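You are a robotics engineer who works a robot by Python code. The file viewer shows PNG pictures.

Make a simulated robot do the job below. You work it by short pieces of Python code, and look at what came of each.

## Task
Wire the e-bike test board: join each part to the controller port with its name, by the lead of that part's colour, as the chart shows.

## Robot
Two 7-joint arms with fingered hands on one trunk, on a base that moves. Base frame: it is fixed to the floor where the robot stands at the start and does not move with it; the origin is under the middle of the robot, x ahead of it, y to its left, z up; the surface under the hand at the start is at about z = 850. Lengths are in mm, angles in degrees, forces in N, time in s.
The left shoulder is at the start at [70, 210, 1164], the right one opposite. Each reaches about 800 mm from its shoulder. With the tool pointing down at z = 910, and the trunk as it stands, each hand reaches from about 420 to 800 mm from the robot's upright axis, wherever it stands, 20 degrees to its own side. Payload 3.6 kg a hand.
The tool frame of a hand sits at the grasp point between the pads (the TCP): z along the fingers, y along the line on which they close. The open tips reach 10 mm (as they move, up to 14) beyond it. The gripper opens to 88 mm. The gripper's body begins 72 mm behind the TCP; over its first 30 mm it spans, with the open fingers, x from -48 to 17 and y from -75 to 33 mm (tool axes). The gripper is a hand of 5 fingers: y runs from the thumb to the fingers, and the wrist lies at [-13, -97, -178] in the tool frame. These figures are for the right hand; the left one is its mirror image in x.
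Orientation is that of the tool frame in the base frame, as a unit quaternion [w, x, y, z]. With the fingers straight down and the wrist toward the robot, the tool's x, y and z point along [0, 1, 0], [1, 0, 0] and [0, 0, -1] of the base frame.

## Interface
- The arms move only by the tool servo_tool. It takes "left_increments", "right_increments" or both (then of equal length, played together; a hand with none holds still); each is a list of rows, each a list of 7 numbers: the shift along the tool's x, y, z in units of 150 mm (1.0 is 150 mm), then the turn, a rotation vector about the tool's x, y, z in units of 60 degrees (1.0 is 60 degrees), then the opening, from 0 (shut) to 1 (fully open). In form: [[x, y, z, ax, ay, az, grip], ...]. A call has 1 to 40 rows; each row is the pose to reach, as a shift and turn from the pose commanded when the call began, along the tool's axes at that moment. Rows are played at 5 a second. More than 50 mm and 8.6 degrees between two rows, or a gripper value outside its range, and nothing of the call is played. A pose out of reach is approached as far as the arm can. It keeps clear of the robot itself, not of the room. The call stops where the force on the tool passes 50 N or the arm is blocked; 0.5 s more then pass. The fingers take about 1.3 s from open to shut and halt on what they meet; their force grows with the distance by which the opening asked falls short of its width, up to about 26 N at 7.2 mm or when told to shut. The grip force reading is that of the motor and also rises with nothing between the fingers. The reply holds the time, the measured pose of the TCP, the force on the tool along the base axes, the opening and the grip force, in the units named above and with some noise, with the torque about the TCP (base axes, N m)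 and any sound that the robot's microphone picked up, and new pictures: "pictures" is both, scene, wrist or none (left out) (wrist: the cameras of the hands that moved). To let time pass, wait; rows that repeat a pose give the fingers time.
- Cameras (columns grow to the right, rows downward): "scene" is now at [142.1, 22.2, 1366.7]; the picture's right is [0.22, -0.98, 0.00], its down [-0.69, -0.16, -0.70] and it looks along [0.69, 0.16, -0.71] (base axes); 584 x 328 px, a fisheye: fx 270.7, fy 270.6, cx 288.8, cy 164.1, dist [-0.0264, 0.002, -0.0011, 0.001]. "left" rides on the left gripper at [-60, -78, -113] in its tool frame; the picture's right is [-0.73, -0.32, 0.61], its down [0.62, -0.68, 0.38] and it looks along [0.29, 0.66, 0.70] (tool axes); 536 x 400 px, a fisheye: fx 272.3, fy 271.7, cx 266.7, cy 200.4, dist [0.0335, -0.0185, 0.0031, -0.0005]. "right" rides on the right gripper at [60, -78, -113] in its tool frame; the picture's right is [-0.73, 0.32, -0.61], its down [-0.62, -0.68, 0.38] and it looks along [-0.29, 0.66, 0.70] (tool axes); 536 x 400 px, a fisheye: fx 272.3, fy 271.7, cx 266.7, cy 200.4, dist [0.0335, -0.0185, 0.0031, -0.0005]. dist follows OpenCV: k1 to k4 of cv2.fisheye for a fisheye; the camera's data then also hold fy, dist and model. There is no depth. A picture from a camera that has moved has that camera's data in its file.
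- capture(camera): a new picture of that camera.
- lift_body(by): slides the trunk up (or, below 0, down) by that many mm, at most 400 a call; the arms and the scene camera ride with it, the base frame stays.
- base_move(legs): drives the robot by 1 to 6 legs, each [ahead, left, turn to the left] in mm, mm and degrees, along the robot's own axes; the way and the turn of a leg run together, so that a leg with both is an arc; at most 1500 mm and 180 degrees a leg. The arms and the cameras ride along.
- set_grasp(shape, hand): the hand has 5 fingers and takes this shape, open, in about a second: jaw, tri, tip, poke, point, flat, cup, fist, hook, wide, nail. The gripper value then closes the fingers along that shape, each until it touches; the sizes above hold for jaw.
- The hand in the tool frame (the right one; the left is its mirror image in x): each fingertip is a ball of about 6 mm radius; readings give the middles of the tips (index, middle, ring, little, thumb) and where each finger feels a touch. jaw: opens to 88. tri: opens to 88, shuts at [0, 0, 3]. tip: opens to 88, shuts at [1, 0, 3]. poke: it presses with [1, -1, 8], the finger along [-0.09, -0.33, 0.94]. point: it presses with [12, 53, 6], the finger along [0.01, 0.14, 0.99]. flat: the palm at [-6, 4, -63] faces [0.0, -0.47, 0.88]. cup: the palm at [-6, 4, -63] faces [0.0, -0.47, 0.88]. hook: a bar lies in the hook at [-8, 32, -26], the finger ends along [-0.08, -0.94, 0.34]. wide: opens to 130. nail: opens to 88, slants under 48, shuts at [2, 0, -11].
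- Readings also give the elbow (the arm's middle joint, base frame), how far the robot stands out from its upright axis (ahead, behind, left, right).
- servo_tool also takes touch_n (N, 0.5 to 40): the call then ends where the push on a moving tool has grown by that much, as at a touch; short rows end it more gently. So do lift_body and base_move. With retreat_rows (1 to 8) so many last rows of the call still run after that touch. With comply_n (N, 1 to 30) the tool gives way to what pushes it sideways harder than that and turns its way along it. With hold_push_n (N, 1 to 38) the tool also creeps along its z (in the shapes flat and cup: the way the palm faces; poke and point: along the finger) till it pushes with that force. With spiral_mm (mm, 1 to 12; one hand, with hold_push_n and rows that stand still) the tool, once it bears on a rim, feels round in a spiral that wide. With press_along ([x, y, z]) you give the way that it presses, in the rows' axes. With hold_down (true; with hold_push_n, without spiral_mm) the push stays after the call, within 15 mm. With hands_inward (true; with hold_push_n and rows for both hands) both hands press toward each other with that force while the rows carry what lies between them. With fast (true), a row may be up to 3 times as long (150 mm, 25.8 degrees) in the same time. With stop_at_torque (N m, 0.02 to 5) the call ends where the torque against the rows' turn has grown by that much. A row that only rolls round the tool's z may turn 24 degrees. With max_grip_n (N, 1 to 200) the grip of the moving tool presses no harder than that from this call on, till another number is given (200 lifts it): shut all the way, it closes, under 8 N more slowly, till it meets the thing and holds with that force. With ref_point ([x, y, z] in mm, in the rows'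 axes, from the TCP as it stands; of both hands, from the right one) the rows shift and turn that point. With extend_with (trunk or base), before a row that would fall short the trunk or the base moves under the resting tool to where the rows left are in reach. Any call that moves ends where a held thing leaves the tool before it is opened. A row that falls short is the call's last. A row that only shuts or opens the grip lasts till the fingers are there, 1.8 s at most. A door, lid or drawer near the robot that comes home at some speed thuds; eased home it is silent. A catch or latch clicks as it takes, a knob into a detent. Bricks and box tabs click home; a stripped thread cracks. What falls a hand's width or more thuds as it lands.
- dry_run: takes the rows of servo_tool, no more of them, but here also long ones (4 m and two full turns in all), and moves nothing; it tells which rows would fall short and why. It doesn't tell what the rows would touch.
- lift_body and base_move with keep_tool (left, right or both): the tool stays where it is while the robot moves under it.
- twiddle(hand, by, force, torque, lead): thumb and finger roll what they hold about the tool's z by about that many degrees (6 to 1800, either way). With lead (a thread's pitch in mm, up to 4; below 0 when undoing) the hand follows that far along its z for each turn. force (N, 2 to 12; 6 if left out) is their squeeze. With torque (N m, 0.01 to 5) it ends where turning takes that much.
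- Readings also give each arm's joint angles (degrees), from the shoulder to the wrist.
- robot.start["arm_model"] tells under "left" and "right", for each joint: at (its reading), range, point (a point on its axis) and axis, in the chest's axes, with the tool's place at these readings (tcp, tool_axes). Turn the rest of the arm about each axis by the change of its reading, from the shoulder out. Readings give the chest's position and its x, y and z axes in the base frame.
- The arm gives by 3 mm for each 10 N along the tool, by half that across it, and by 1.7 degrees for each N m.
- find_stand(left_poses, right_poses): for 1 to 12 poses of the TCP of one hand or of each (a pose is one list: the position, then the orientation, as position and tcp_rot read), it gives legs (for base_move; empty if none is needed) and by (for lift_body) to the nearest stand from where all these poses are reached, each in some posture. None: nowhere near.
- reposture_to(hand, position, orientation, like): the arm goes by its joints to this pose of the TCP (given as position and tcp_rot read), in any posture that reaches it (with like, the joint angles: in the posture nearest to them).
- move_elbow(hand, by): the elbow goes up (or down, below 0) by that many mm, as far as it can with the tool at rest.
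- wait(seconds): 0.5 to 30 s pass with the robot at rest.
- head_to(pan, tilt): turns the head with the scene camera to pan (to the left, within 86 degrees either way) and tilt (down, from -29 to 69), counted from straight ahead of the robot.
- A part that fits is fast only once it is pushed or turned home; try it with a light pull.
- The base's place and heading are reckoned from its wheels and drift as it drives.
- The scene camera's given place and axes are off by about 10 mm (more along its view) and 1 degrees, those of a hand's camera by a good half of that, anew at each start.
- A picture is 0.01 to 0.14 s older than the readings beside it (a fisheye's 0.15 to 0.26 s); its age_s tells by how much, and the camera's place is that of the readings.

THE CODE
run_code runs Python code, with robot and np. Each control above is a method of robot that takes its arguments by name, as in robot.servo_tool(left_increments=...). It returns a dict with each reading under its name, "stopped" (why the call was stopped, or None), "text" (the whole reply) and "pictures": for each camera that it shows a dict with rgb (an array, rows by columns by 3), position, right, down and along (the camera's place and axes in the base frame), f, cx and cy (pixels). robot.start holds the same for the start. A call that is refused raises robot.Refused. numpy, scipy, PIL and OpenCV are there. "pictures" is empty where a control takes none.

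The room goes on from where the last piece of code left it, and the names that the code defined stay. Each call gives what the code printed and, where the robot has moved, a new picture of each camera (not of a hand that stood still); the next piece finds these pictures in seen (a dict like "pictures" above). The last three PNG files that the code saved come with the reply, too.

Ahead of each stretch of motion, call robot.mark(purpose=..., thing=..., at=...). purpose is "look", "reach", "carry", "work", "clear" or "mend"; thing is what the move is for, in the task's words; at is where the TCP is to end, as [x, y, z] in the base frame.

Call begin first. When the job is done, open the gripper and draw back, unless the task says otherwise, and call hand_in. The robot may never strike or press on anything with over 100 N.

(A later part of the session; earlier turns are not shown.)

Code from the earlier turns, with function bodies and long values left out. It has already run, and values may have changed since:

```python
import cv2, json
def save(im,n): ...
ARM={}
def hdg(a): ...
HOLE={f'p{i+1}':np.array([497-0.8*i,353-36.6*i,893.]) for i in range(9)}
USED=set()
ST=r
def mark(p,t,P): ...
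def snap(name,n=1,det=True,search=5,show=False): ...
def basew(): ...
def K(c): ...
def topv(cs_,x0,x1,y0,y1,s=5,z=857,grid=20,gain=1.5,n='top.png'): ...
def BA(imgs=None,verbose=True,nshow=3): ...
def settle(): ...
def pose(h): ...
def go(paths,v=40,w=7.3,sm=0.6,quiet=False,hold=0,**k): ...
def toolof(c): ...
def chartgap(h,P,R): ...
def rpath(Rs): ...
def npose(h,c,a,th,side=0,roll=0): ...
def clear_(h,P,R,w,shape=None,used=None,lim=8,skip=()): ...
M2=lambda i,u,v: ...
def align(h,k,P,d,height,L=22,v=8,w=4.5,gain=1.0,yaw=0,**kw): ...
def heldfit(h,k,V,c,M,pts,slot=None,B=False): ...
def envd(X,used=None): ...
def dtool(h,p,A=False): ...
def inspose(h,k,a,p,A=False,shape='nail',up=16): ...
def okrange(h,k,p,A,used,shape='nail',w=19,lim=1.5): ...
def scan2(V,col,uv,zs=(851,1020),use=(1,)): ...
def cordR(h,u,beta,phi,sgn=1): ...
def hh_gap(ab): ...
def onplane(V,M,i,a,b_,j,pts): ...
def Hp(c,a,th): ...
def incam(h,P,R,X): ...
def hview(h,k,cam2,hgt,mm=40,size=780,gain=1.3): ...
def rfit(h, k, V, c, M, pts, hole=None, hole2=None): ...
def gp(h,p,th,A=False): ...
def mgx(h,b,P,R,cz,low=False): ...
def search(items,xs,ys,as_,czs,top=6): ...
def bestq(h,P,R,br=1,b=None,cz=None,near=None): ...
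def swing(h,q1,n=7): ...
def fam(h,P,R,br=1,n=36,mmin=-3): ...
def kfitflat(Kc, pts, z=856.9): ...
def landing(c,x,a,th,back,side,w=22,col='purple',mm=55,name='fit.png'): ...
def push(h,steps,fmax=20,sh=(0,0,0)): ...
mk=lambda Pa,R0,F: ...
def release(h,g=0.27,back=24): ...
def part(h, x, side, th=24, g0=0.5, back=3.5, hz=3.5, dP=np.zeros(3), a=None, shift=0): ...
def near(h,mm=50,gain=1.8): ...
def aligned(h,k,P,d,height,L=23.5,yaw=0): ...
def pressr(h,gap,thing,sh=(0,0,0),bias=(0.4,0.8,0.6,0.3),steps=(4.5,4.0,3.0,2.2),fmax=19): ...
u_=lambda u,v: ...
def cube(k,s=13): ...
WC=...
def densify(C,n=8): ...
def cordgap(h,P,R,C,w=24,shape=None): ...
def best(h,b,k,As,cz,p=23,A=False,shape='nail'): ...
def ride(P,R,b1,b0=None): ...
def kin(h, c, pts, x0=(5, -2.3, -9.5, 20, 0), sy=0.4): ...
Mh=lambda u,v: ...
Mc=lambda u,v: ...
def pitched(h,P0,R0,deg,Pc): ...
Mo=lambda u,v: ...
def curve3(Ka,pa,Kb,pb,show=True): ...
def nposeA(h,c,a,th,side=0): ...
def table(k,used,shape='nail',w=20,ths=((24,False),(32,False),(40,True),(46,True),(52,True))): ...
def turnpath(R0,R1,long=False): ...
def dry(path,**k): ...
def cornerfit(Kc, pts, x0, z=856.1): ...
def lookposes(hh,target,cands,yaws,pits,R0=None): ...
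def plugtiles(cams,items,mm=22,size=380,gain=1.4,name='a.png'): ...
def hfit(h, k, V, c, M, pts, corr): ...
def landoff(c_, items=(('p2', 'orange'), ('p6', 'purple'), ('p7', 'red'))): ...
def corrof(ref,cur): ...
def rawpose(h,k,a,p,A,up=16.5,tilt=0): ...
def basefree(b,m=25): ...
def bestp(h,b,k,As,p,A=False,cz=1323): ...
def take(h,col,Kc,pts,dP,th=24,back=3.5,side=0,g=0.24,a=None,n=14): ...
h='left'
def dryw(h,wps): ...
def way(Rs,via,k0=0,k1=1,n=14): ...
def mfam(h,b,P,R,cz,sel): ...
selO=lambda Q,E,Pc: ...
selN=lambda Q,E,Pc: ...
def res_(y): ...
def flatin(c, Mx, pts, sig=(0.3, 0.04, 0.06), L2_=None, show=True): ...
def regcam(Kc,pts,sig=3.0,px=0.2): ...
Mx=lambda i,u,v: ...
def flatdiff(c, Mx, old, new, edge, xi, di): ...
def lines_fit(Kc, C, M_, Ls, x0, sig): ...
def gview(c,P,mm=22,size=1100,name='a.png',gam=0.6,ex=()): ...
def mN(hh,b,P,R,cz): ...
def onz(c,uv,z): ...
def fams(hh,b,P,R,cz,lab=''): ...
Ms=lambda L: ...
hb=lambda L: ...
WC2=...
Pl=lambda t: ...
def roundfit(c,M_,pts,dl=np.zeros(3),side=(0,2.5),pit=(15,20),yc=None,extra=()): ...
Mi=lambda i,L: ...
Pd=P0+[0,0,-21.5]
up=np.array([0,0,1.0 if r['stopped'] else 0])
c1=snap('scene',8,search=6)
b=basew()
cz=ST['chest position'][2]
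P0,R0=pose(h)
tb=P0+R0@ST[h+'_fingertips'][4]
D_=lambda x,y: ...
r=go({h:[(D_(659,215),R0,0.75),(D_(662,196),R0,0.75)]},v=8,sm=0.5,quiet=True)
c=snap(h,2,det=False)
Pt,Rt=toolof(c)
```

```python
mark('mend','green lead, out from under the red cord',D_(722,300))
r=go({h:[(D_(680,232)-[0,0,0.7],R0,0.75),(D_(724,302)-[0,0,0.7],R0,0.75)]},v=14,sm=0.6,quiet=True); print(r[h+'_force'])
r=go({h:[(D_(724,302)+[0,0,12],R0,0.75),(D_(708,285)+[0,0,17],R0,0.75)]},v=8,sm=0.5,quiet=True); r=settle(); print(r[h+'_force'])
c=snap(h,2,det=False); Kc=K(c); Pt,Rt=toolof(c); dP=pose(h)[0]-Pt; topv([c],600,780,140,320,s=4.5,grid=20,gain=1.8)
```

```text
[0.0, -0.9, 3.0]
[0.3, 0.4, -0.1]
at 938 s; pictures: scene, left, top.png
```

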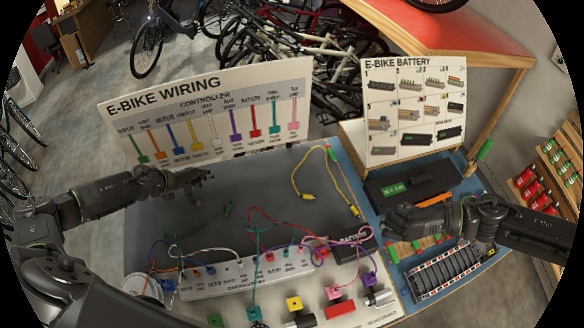

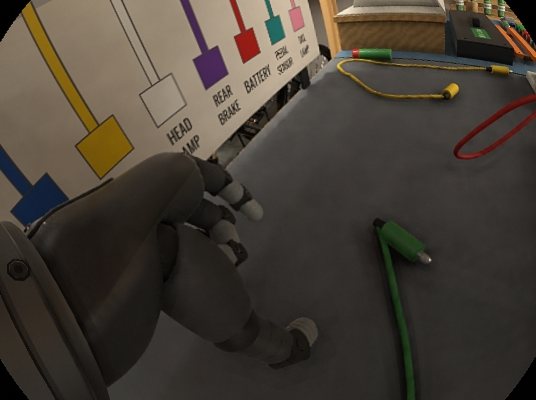

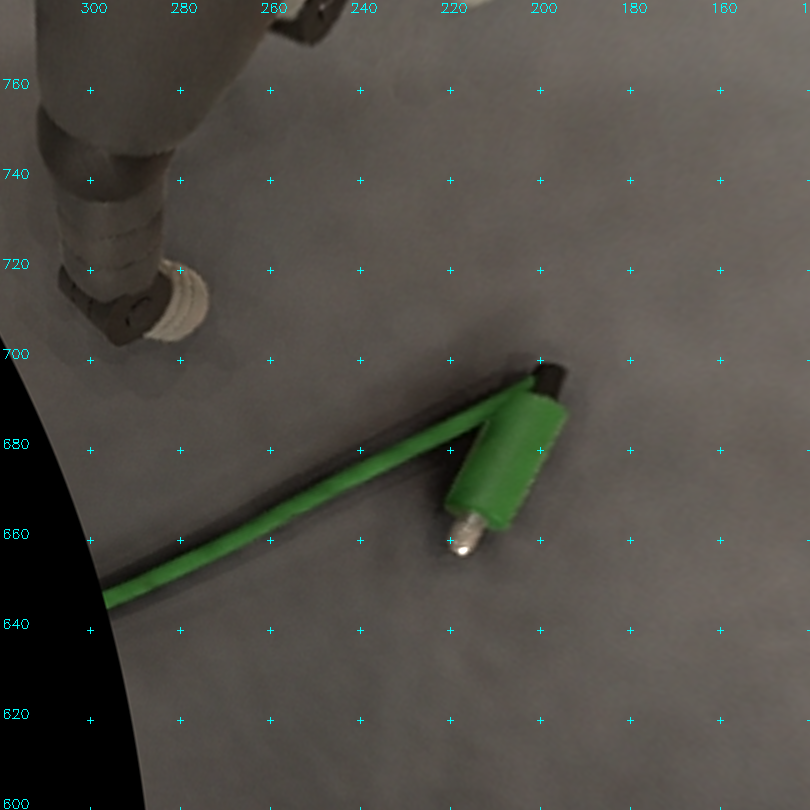

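```python
import inspect
cs=snap('scene',2); cl=snap('left',2); BA(verbose=False)
print(pose('left'), basew())
save(cv2.resize(np.asarray(cs['rgb']),None,fx=2.5,fy=2.5,interpolation=cv2.INTER_CUBIC),'s.png')
save(cv2.resize(np.asarray(cl['rgb']),None,fx=2.2,fy=2.2,interpolation=cv2.INTER_CUBIC),'l.png')
topv([cs,cl],600,780,120,330,s=4,z=856)
```

```text
(array([736.57, 257.78, 881.1 ]), array([[ 0.65,  0.74, -0.2 ],
       [ 0.64, -0.67, -0.39],
       [-0.42,  0.12, -0.9 ]])) [164.91 199.23 -30.17]
at 938 s; pictures: s.png, l.png, top.png
```

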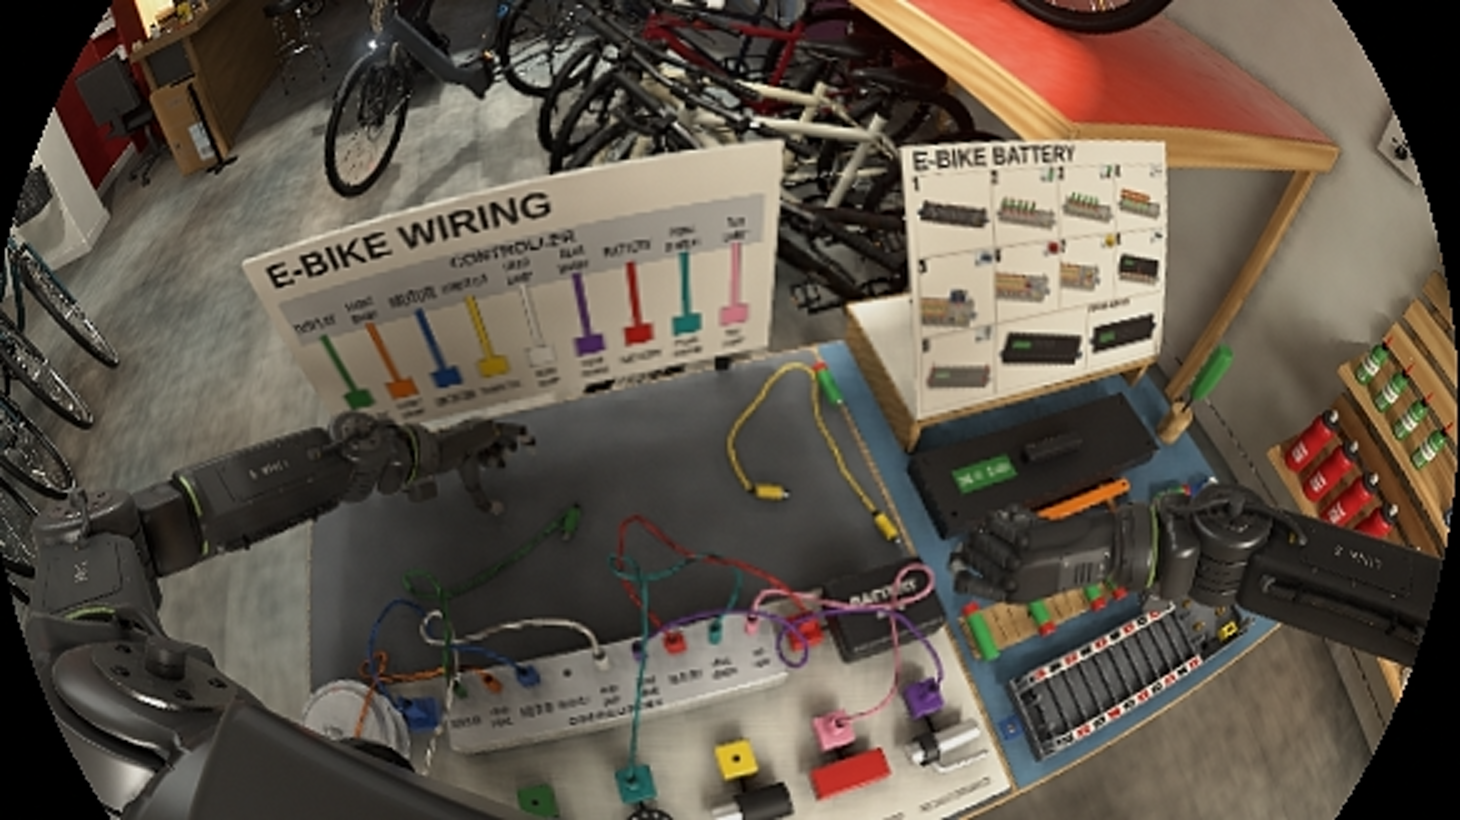

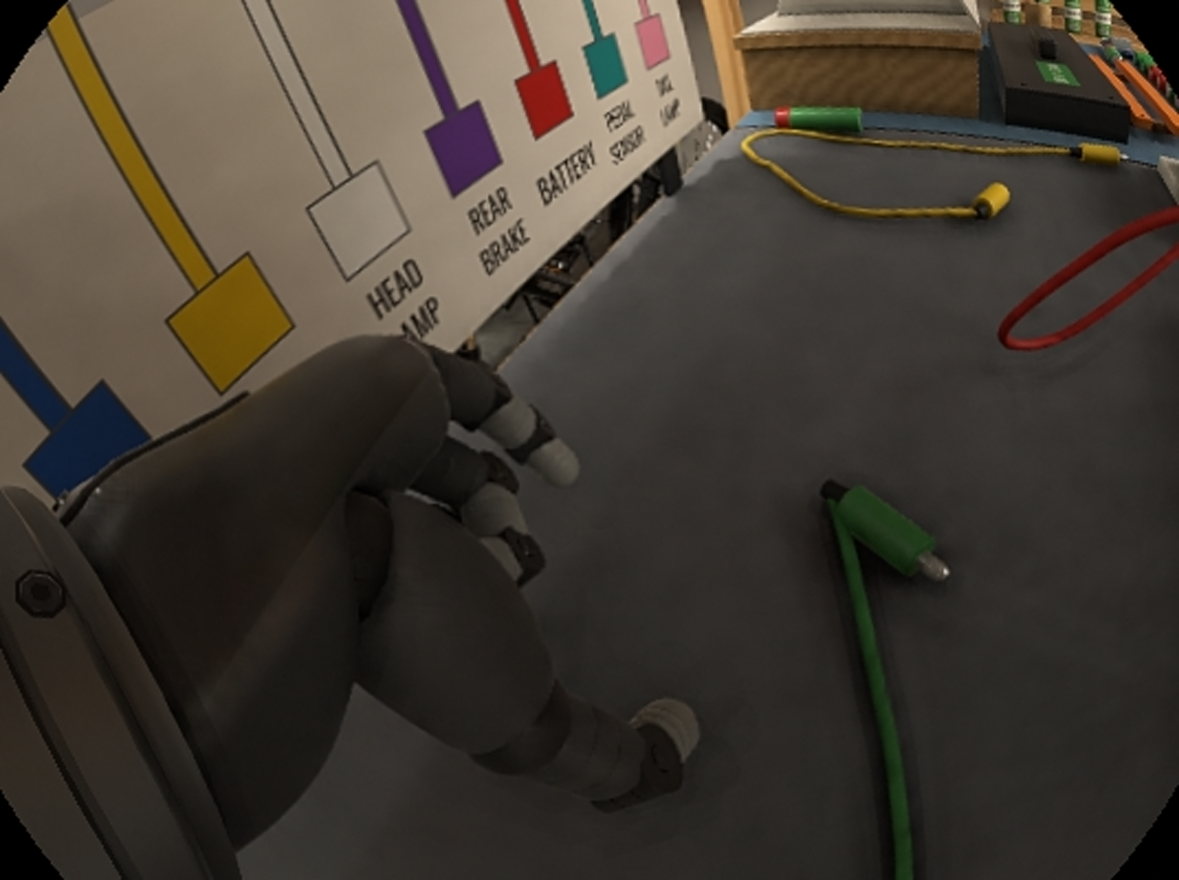

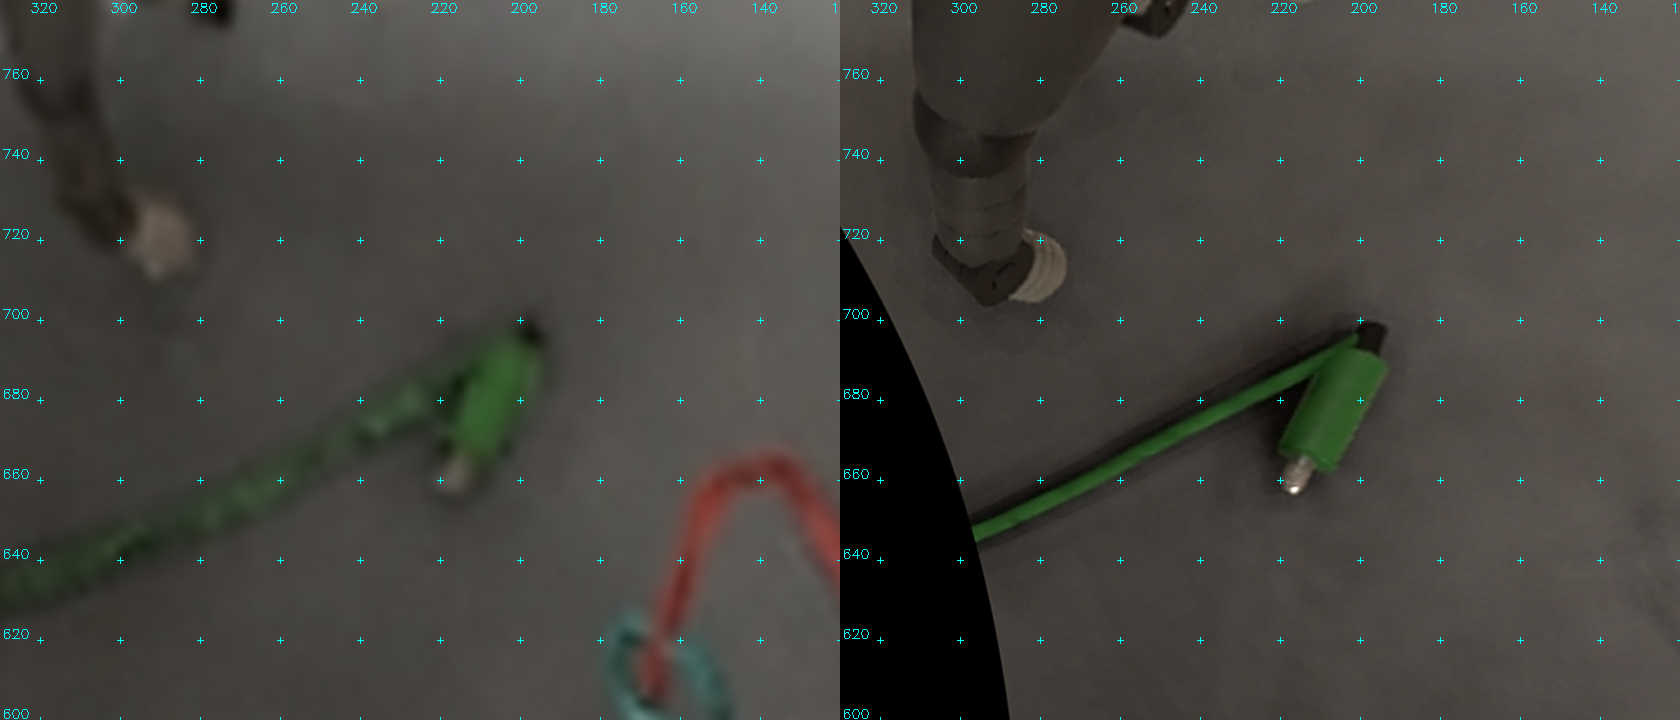

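```python
h='left'; P0,R0=pose(h); tt=np.array([0.8,-38.5,-1.6]); print('thumb now',P0+R0@tt, ST[h+'_fingertips'])
Kl=K(cl); Pt,Rt=toolof(cl); dP=P0-Pt; print('dP',dP)
Mq_=lambda u,v:np.array([u,v])/2.2-0.5+0.5/2.2
x,s1=kfitflat(Kl,[(23.8,Mq_(945,575)),(14,Mq_(924,557)),(-22,Mq_(826,487))]); print(x,s1)
cen=x[:2]+0.7*dP[:2]; d=hdg(x[3])[:2]; nrm=np.array([d[1],-d[0]])
L=cen+19*d+13.5*nrm; print('land',L)
TP=lambda xy,z:np.r_[xy,z]-R0@tt
path=[(TP(L+[6,10],879),R0,0.75),(TP(L,872),R0,0.75)]
print(dry({h:path+[(TP(L,858.6),R0,0.75),(TP([661,213],858.6),R0,0.75),(TP([661,196],858.6),R0,0.75)]},v=12))
mark('reach','green lead plug',TP(L,858.6))
r=go({h:path},v=14)
c=snap(h,2); BA(verbose=False); Kc=K(c); Pt,Rt=toolof(c)
M_=gview(c,np.r_[L,857],mm=50,size=900,ex=[np.r_[L,857],np.r_[L,851],Pt+Rt@tt])
```

```text
thumb now [709.05 284.54 877.6 ] [[-0.1, 38.8, 0.1], [7.9, -3.0, -39.4], [20.6, -6.6, -45.6], [30.4, -7.2, -52.7], [1.0, -39.4, -0.8]]
dP [ 1.47 -0.73 -0.64]
[678.09 207.52 856.8  152.85] 1.0066542055213596
land [668.37 227.69]
(True, 'every row is in reach')
t 940.5 stopped: None | base [162.9, 197.6, -30.6] chest z 1325.0
  >> left joints allow a turn about the tool's z of [0.0, 0.0]
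  left [695.89 201.05 875.47] F [0.2, 0.1, -0.1] w 65.1 gf 0.2 q [ 39  66 -84  93 -54   3 149]
at 940 s; pictures: scene, left, a.png
```

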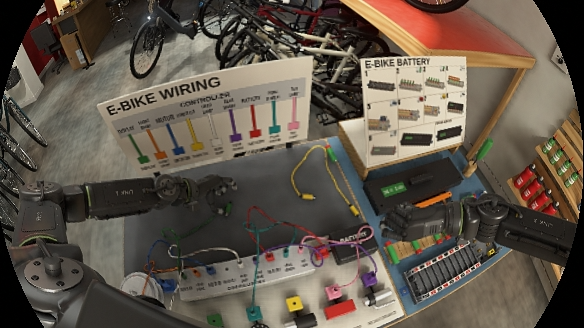

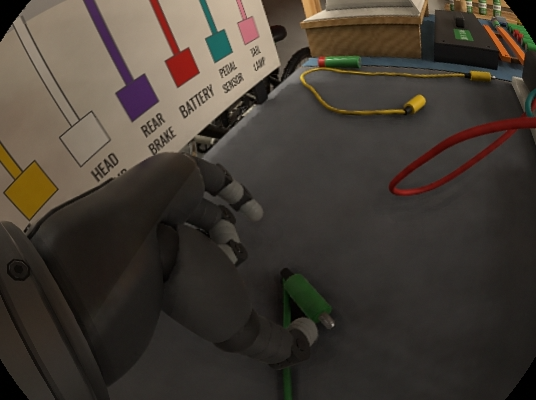

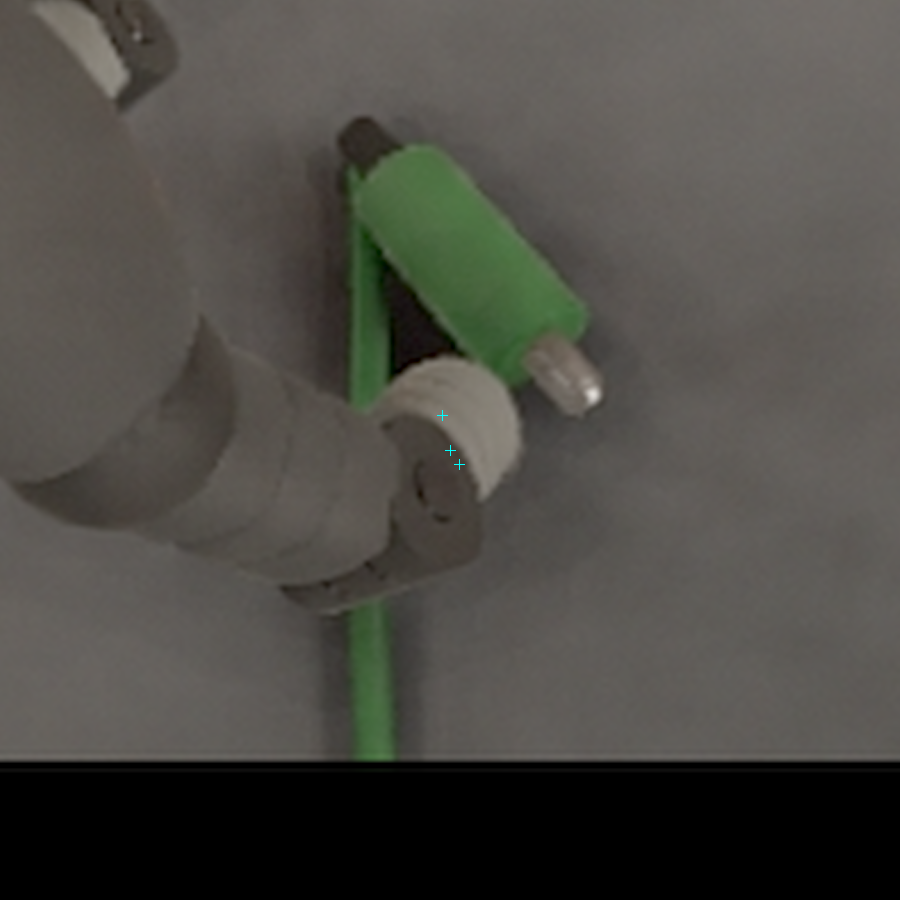

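```python
P0,R0=pose(h); TP=lambda xy,z:np.r_[xy,z]-R0@tt
L2=L+[-2.5,0.0]
path=[(TP(L2,866),R0,0.75),(TP(L2,859),R0,0.75),(TP([661.5,214],859),R0,0.75),(TP([661,197],859),R0,0.75)]
print(dry({h:path},v=5))
mark('work','green lead plug',path[-1][0])
r=go({h:path},v=5,sm=0.3,touch_n=3)
c=snap(h,2); BA(verbose=False); Kc=K(c); Pt,Rt=toolof(c); print(r.get(h+'_touch'), pose(h)[0]+pose(h)[1]@tt)
M_=gview(c,np.r_[678,200,857],mm=50,size=900,ex=[Pt+Rt@tt])
```

```text
(True, 'every row is in reach')
t 942.9 stopped: None | base [162.9, 197.6, -30.6] chest z 1325.0
  >> left_touch [None, None, None, None, [3.7, -39.7, 5.3]]
  >> left joints allow a turn about the tool's z of [0.0, 0.0]
  left [688.31 170.97 862.57] F [-0.1, 0.1, 0.3] w 65.1 gf 0.1 q [ 48  62 -96  91 -51  -2 150]
[None, None, None, None, [3.7, -39.7, 5.3]] [660.8  197.74 859.07]
at 943 s; pictures: scene, left, a.png
```

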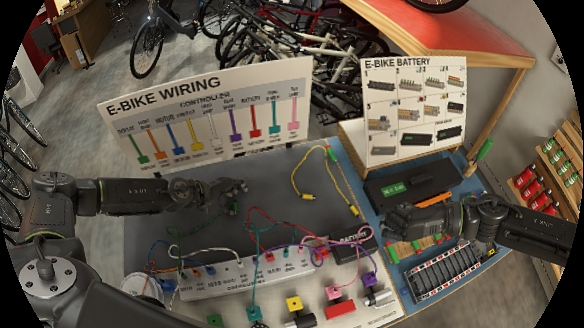

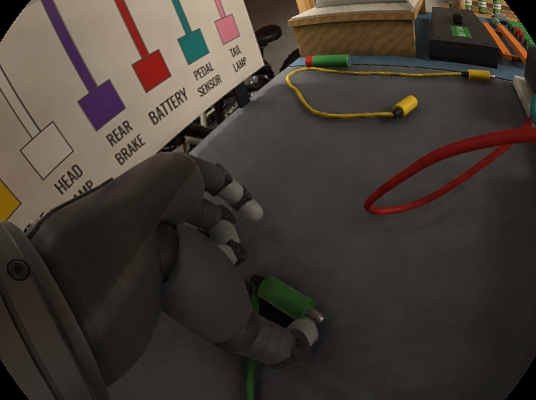

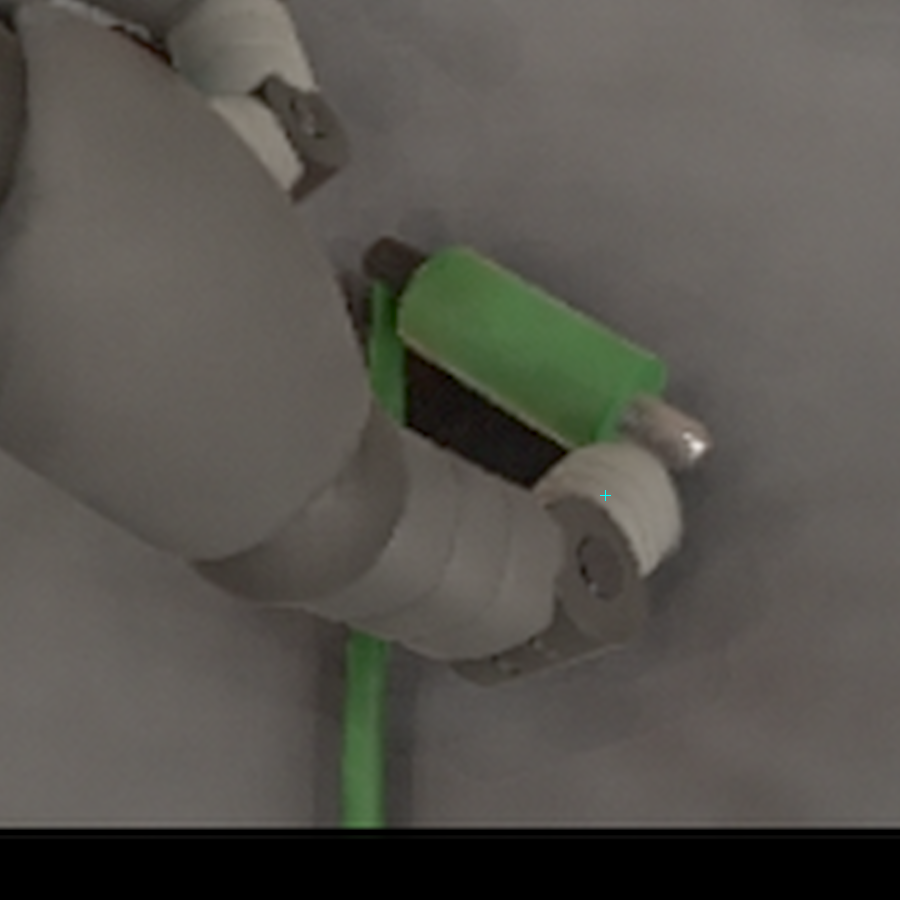

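```python
dP=pose(h)[0]-Pt
x,s1=kfitflat(Kc,[(23.8,M_(702,450)),(14,M_(628,412)),(-22,M_(375,255))]); print(x,s1,dP)
topv([c],620,740,120,260,s=6,z=855)
b=basew()
for a in (170,175,180,185,190,200):
  for th in (20,25):
    P,R=npose(h,np.r_[x[:2],854.3]-3.5*hdg(x[3]),a,th); fams(h,b,P,R,1325,'%d %d gap %d'%(a,th,chartgap(h,P,R)))
```

```text
[676.6  185.94 856.8  170.44] 1.0197511547386895 [ 1.66 -1.   -1.77]
170 20 gap 37 | out+ m31 [64, 43, -112, 60, -31, 50, 96] | out- m26 [54, 45, -92, 60, 132, -54, -76] | in+ m2 [75, -3, 138, 60, 96, 79, 49] | in- m2 [75, -3, 138, 60, -84, -79, -131]
170 25 gap 24 | out+ m25 [65, 39, -117, 53, -23, 56, 94] | out- m21 [57, 41, -99, 53, 140, -59, -79] | in+ m0 [73, 0, 140, 53, 91, 81, 56] | in- m0 [73, 0, 140, 53, -89, -81, -124]
175 20 gap 45 | out+ m33 [64, 45, -113, 63, -29, 45, 99] | out- m31 [53, 47, -92, 63, 133, -50, -73] | in+ m2 [75, -4, 138, 63, 100, 78, 50] | in- m2 [75, -4, 138, 63, -80, -78, -130]
175 25 gap 31 | out+ m28 [61, 43, -109, 57, -29, 53, 100] | out- m23 [52, 44, -89, 57, 134, -57, -73] | in+ m1 [74, -1, 140, 57, 95, 80, 57] | in- m1 [74, -1, 140, 57, -85, -80, -123]
180 20 gap 53 | out+ m38 [59, 48, -104, 66, -37, 42, 106] | out- m32 [47, 49, -82, 66, 125, -49, -66] | in+ m3 [76, -5, 138, 66, 104, 78, 51] | in- m3 [76, -5, 138, 66, -76, -78, -129]
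180 25 gap 40 | out+ m33 [61, 45, -110, 60, -27, 48, 102] | out- m28 [51, 46, -90, 60, 135, -52, -70] | in+ m1 [74, -2, 140, 60, 99, 79, 57] | in- m1 [74, -2, 140, 60, -81, -79, -123]
185 20 gap 62 | out+ m42 [59, 50, -104, 69, -36, 38, 109] | out- m37 [46, 50, -82, 69, 124, -44, -61] | in+ m2 [78, -2, 144, 69, 102, 73, 50] | in- m2 [78, -2, 144, 69, -78, -73, -130]
185 25 gap 48 | out+ m36 [56, 48, -101, 63, -35, 45, 109] | out- m30 [45, 48, -79, 63, 127, -51, -63] | in+ m2 [75, -2, 139, 63, 103, 79, 57] | in- m2 [75, -2, 139, 63, -77, -79, -123]
190 20 gap 71 | out+ m45 [52, 52, -93, 72, -47, 36, 119] | out- m40 [45, 52, -82, 72, 124, -39, -57] | in+ m2 [79, -3, 144, 72, 107, 72, 51] | in- m2 [79, -3, 144, 72, -73, -72, -129]
190 25 gap 58 | out+ m41 [56, 50, -101, 67, -33, 40, 112] | out- m35 [44, 50, -79, 67, 127, -46, -59] | in+ m2 [75, -3, 139, 67, 108, 78, 58] | in- m2 [75, -3, 139, 67, -72, -78, -122]
200 20 gap 90 | out+ m43 [51, 55, -94, 78, -49, 26, 128] | out- m46 [35, 54, -69, 78, 111, -34, -42] | in+ m3 [79, -4, 144, 78, 115, 72, 52] | in- m3 [79, -4, 144, 78, -65, -72, -128]
200 25 gap 78 | out+ m47 [49, 54, -91, 73, -43, 32, 124] | out- m41 [34, 52, -67, 73, 117, -40, -46] | in+ m3 [75, -5, 139, 73, 116, 78, 59] | in- m3 [75, -5, 139, 73, -64, -78, -121]
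at 943 s; pictures: top.png
```

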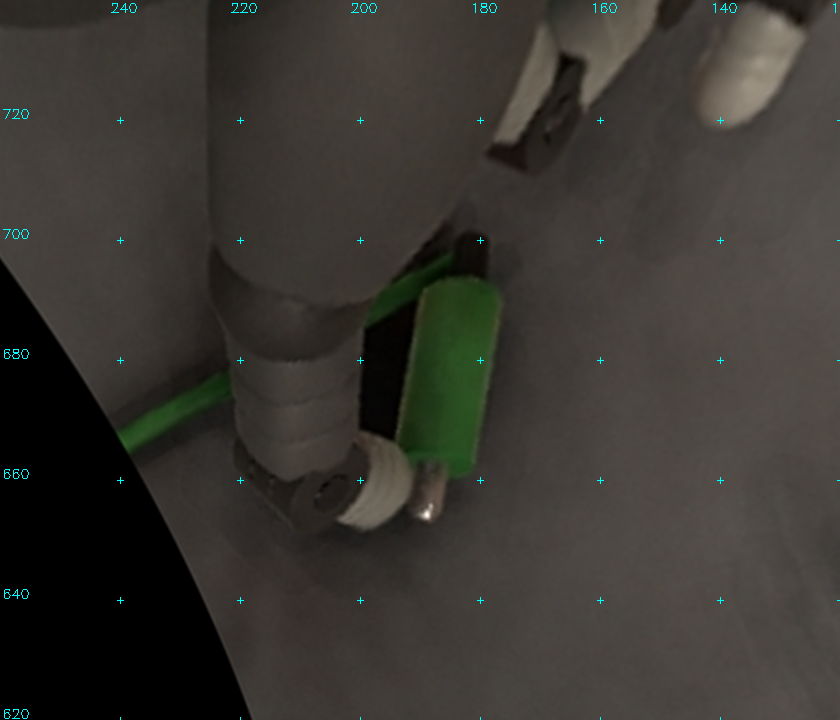

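```python
P0,R0=pose(h); TP=lambda xy,z:np.r_[xy,z]-R0@tt
path=[(TP([659.5,192],859.5),R0,0.75),(TP([659.5,183],859.5),R0,0.75)]
mark('work','green lead plug',path[-1][0])
r=go({h:path},v=5,sm=0.3,touch_n=3,quiet=True)
c=snap(h,2); BA(verbose=False); Kc=K(c); Pt,Rt=toolof(c); print(r.get(h+'_touch'), pose(h)[0]+pose(h)[1]@tt, r[h+'_joints'] if h+'_joints' in r else '')
M_=gview(c,np.r_[678,180,857],mm=50,size=900,ex=[Pt+Rt@tt])
```

```text
[None, None, None, None, [4.1, -41.3, 5.4]] [659.76 183.2  859.6 ]
at 944 s; pictures: scene, left, a.png
```

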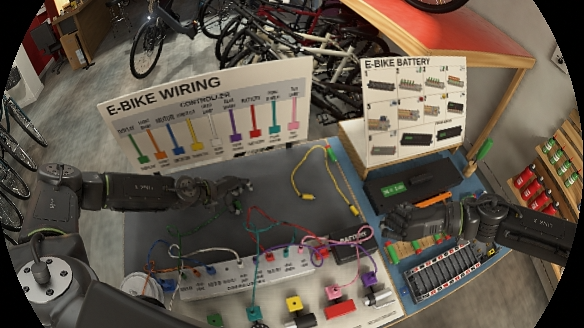

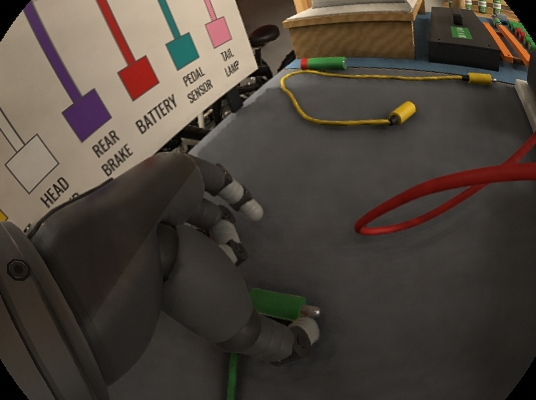

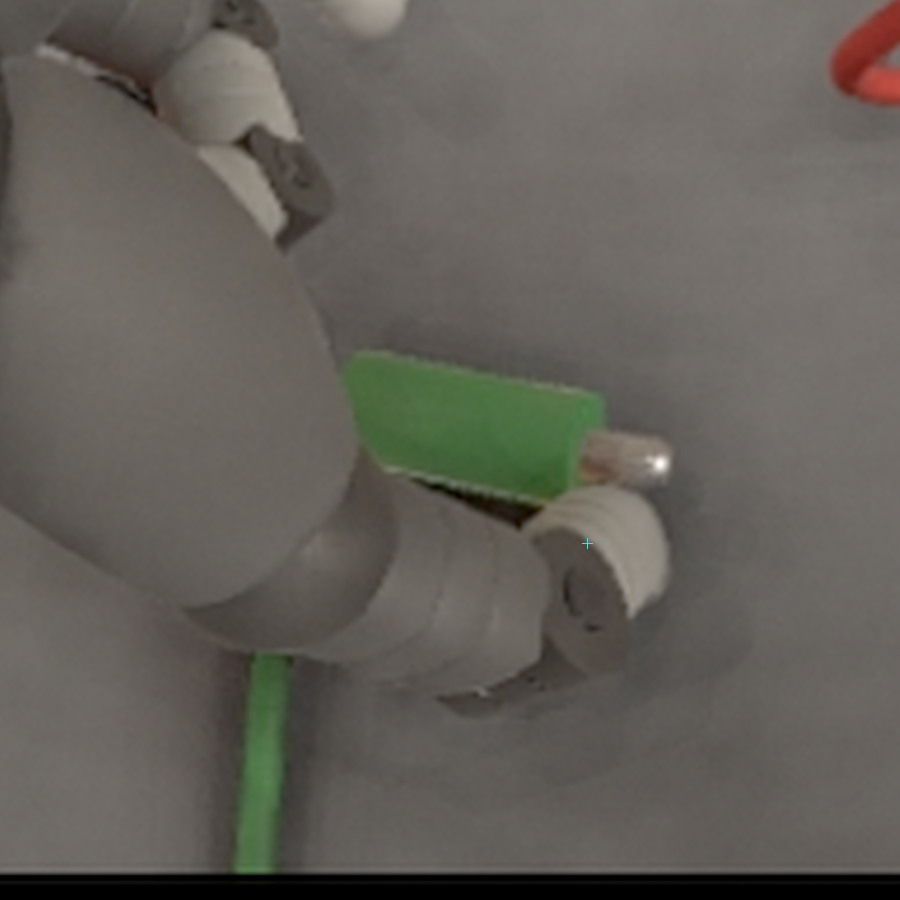

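```python
dP=pose(h)[0]-Pt
x,s1=kfitflat(Kc,[(23.8,M_(672,462)),(14,M_(585,450)),(-10,M_(365,413))]); print(x,s1,dP)
G=x.copy(); G[:2]+=0.7*dP[:2]
Pg,Rg_=npose(h,np.r_[G[:2],854.3]-2.5*hdg(G[3]),G[3],25)
P0,R0=pose(h); F,an=rpath([R0,Rg_]); print(an,Pg,chartgap(h,Pg,Rg_))
path=[(P0+[0,2.5,6],R0,0.75),(P0+[0,3,20],R0,0.72),((P0+Pg)/2+[0,0,30],F(0.55),0.45),(Pg+[0,0,20],Rg_,0.24)]
print(dry({h:path},v=12)); print(dryw(h,[(Pg+[0,0,20],Rg_),(Pg,Rg_)]))
mark('reach','green lead plug',Pg)
r=go({h:path},v=12)
c,Kc,dP,M_=near(h)
```

```text
[678.69 177.57 856.8  192.62] 1.0395184081046398 [ 0.72 -0.72  0.92]
35.85777475634894 [679.66 175.53 843.5 ] 61.61496861614239
(True, 'every row is in reach')
every row is in reach
t 946.9 stopped: None | base [162.9, 197.6, -30.6] chest z 1324.7
  >> left joints allow a turn about the tool's z of [40.0, -20.0]
  left [679.7  175.43 863.38] F [-0.3, 0.3, 1.2] w 19.2 gf 0.0 q [ 52  54 -91  74 -46  39 124]
pinch [679.47 178.93 874.29] dP [ 2.15 -1.41 -0.1 ]
at 947 s; pictures: scene, left, fit.png
```

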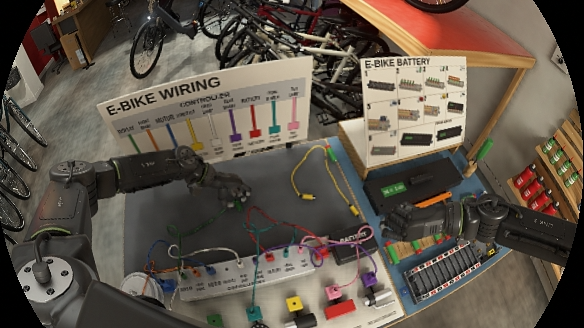

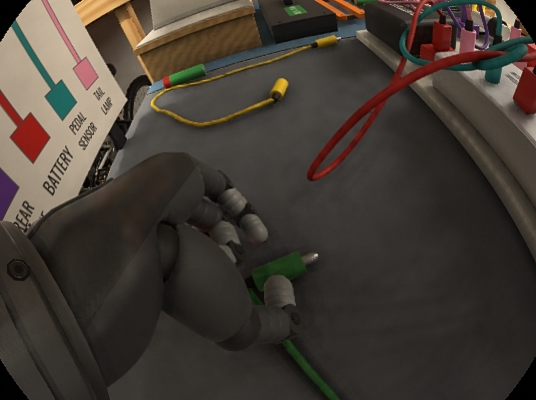

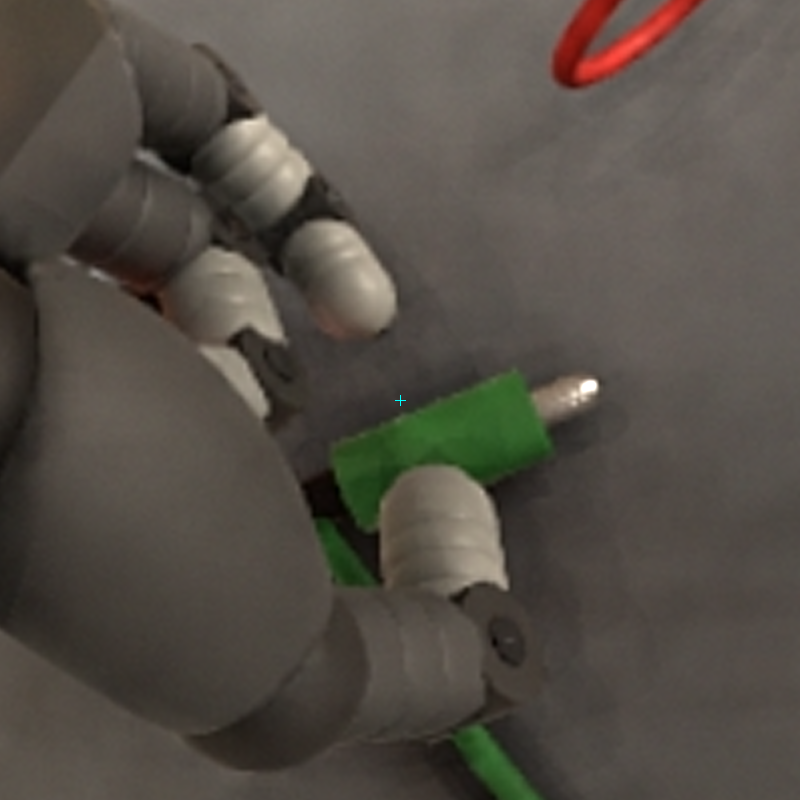

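```python
xi,di=take(h,'green',Kc,[(23.8,M_(603,388)),(14,M_(535,411)),(-14,M_(348,487))],dP,th=25,back=2.5,side=0,g=0.24,n=16)
```

```text
[677.82 178.8  856.8  189.87] 0.99
t 948.8 stopped: stopped in row 6 (left hand): the force on the tool changed by as much as was asked; the commanded pose now lies on the row's line, as far along as the tool got | base [162.9, 197.6, -30.6] chest z 1324.7
  >> left_touch [None, None, None, None, [1.4, -15.2, -4.7]]
  >> left joints allow a turn about the tool's z of [40.0, -30.0]
  >> stopped in row 6 (left hand) the force on the tool changed by as much as was asked; the commanded pose now lies on the row's line, as far along as the tool got
  left [679.1 176.1 845.9] F [0.2, 0.3, 0.3] w 21.3 gf 0.1 q [ 50  50 -90  68 -45  42 119]
pinch z 856.7 [0.2, 0.3, 0.3] [None, None, None, None, [1.4, -15.2, -4.7]]
   w 6.9 gf 15.7 tips [-2.7, 7.4, -10.2] [-2.2, -11.7, -12.2] touch [[-3.1, 5.3, -10.6], None, None, None, [-3.5, -9.3, -9.5]]
   F [-0.4, -0.4, 2.0] None [678.7 175.2 845.1] t 951.5
  xi [-3.93 -1.82 -8.72 24.79 -7.19] out 1.6 along 2.3 w 6.9 touch [[-3.4, 5.2, -10.4], [-3.3, -9.4, -10.0]]
at 952 s; pictures: scene, left, fit.png
```

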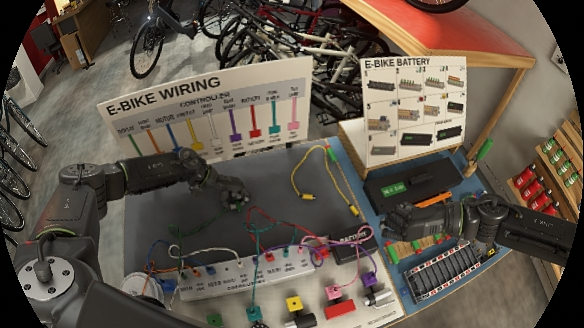

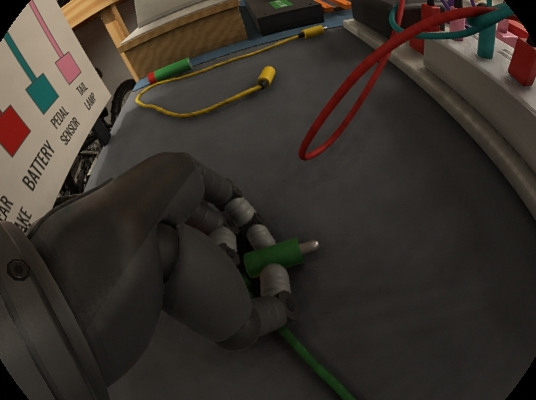

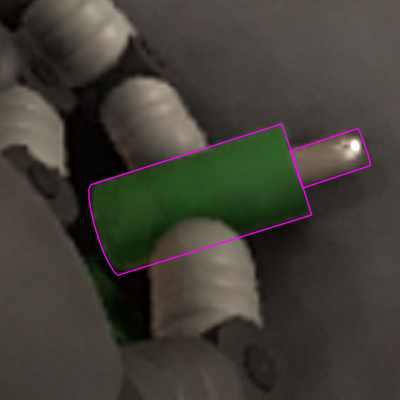

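```python
print(np.round(WC)); print(np.round(WC2))
print({k:np.round(v,1).tolist() for k,v in HOLE.items()})
cs=snap('scene',6); cr=snap('right',6); BA(verbose=False)
im=np.asarray(cs['rgb'])[200:328,110:330]; save(np.clip(cv2.resize(im,None,fx=7,fy=7,interpolation=cv2.INTER_CUBIC)*1.5,0,255).astype(np.uint8),'s.png')
save(np.clip(cv2.resize(np.asarray(cr['rgb']),None,fx=2.5,fy=2.5,interpolation=cv2.INTER_CUBIC)*1.3,0,255).astype(np.uint8),'r.png')
```

```text
[[394. 395. 942.]
 [432. 379. 958.]
 [453. 363. 960.]
 [482. 353. 960.]
 [505. 343. 961.]
 [528. 342. 962.]
 [564. 349. 963.]
 [571. 364. 964.]
 [551. 376. 968.]
 [530. 364. 965.]
 [532. 300. 965.]
 [532. 250. 965.]
 [515. 212. 960.]]
[[422. 382. 953.]
 [447. 367. 954.]
 [493. 386. 870.]
 [510. 372. 884.]
 [505. 346. 940.]
 [525. 343. 936.]
 [538. 339. 953.]
 [565. 353. 940.]
 [556. 366. 953.]
 [526. 356. 977.]
 [537. 348. 924.]
 [527. 311. 952.]]
{'p1': [497.1, 351.1, 896.8], 'p2': [495.9, 315.1, 896.8], 'p3': [494.8, 279.0, 896.8], 'p4': [493.7, 243.0, 896.8], 'p5': [492.6, 206.9, 896.8], 'p6': [491.4, 170.9, 896.8], 'p7': [490.3, 134.8, 896.8], 'p8': [489.1, 98.8, 896.8], 'p9': [488.0, 62.7, 896.8], 'red': [476.3, 10.7, 884.8], 'blue': [488.7, 403.3, 885.0], 'orange': [384.6, 496.3, 885.1], 'white': [381.1, 400.9, 884.9], 'green': [378.3, 305.7, 885.0], 'teal': [375.3, 210.7, 885.0], 'yellow': [372.3, 115.4, 884.9], 'pink': [369.3, 20.2, 884.8], 'purple': [366.3, -75.1, 884.8]}
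at 952 s; pictures: s.png, r.png
```

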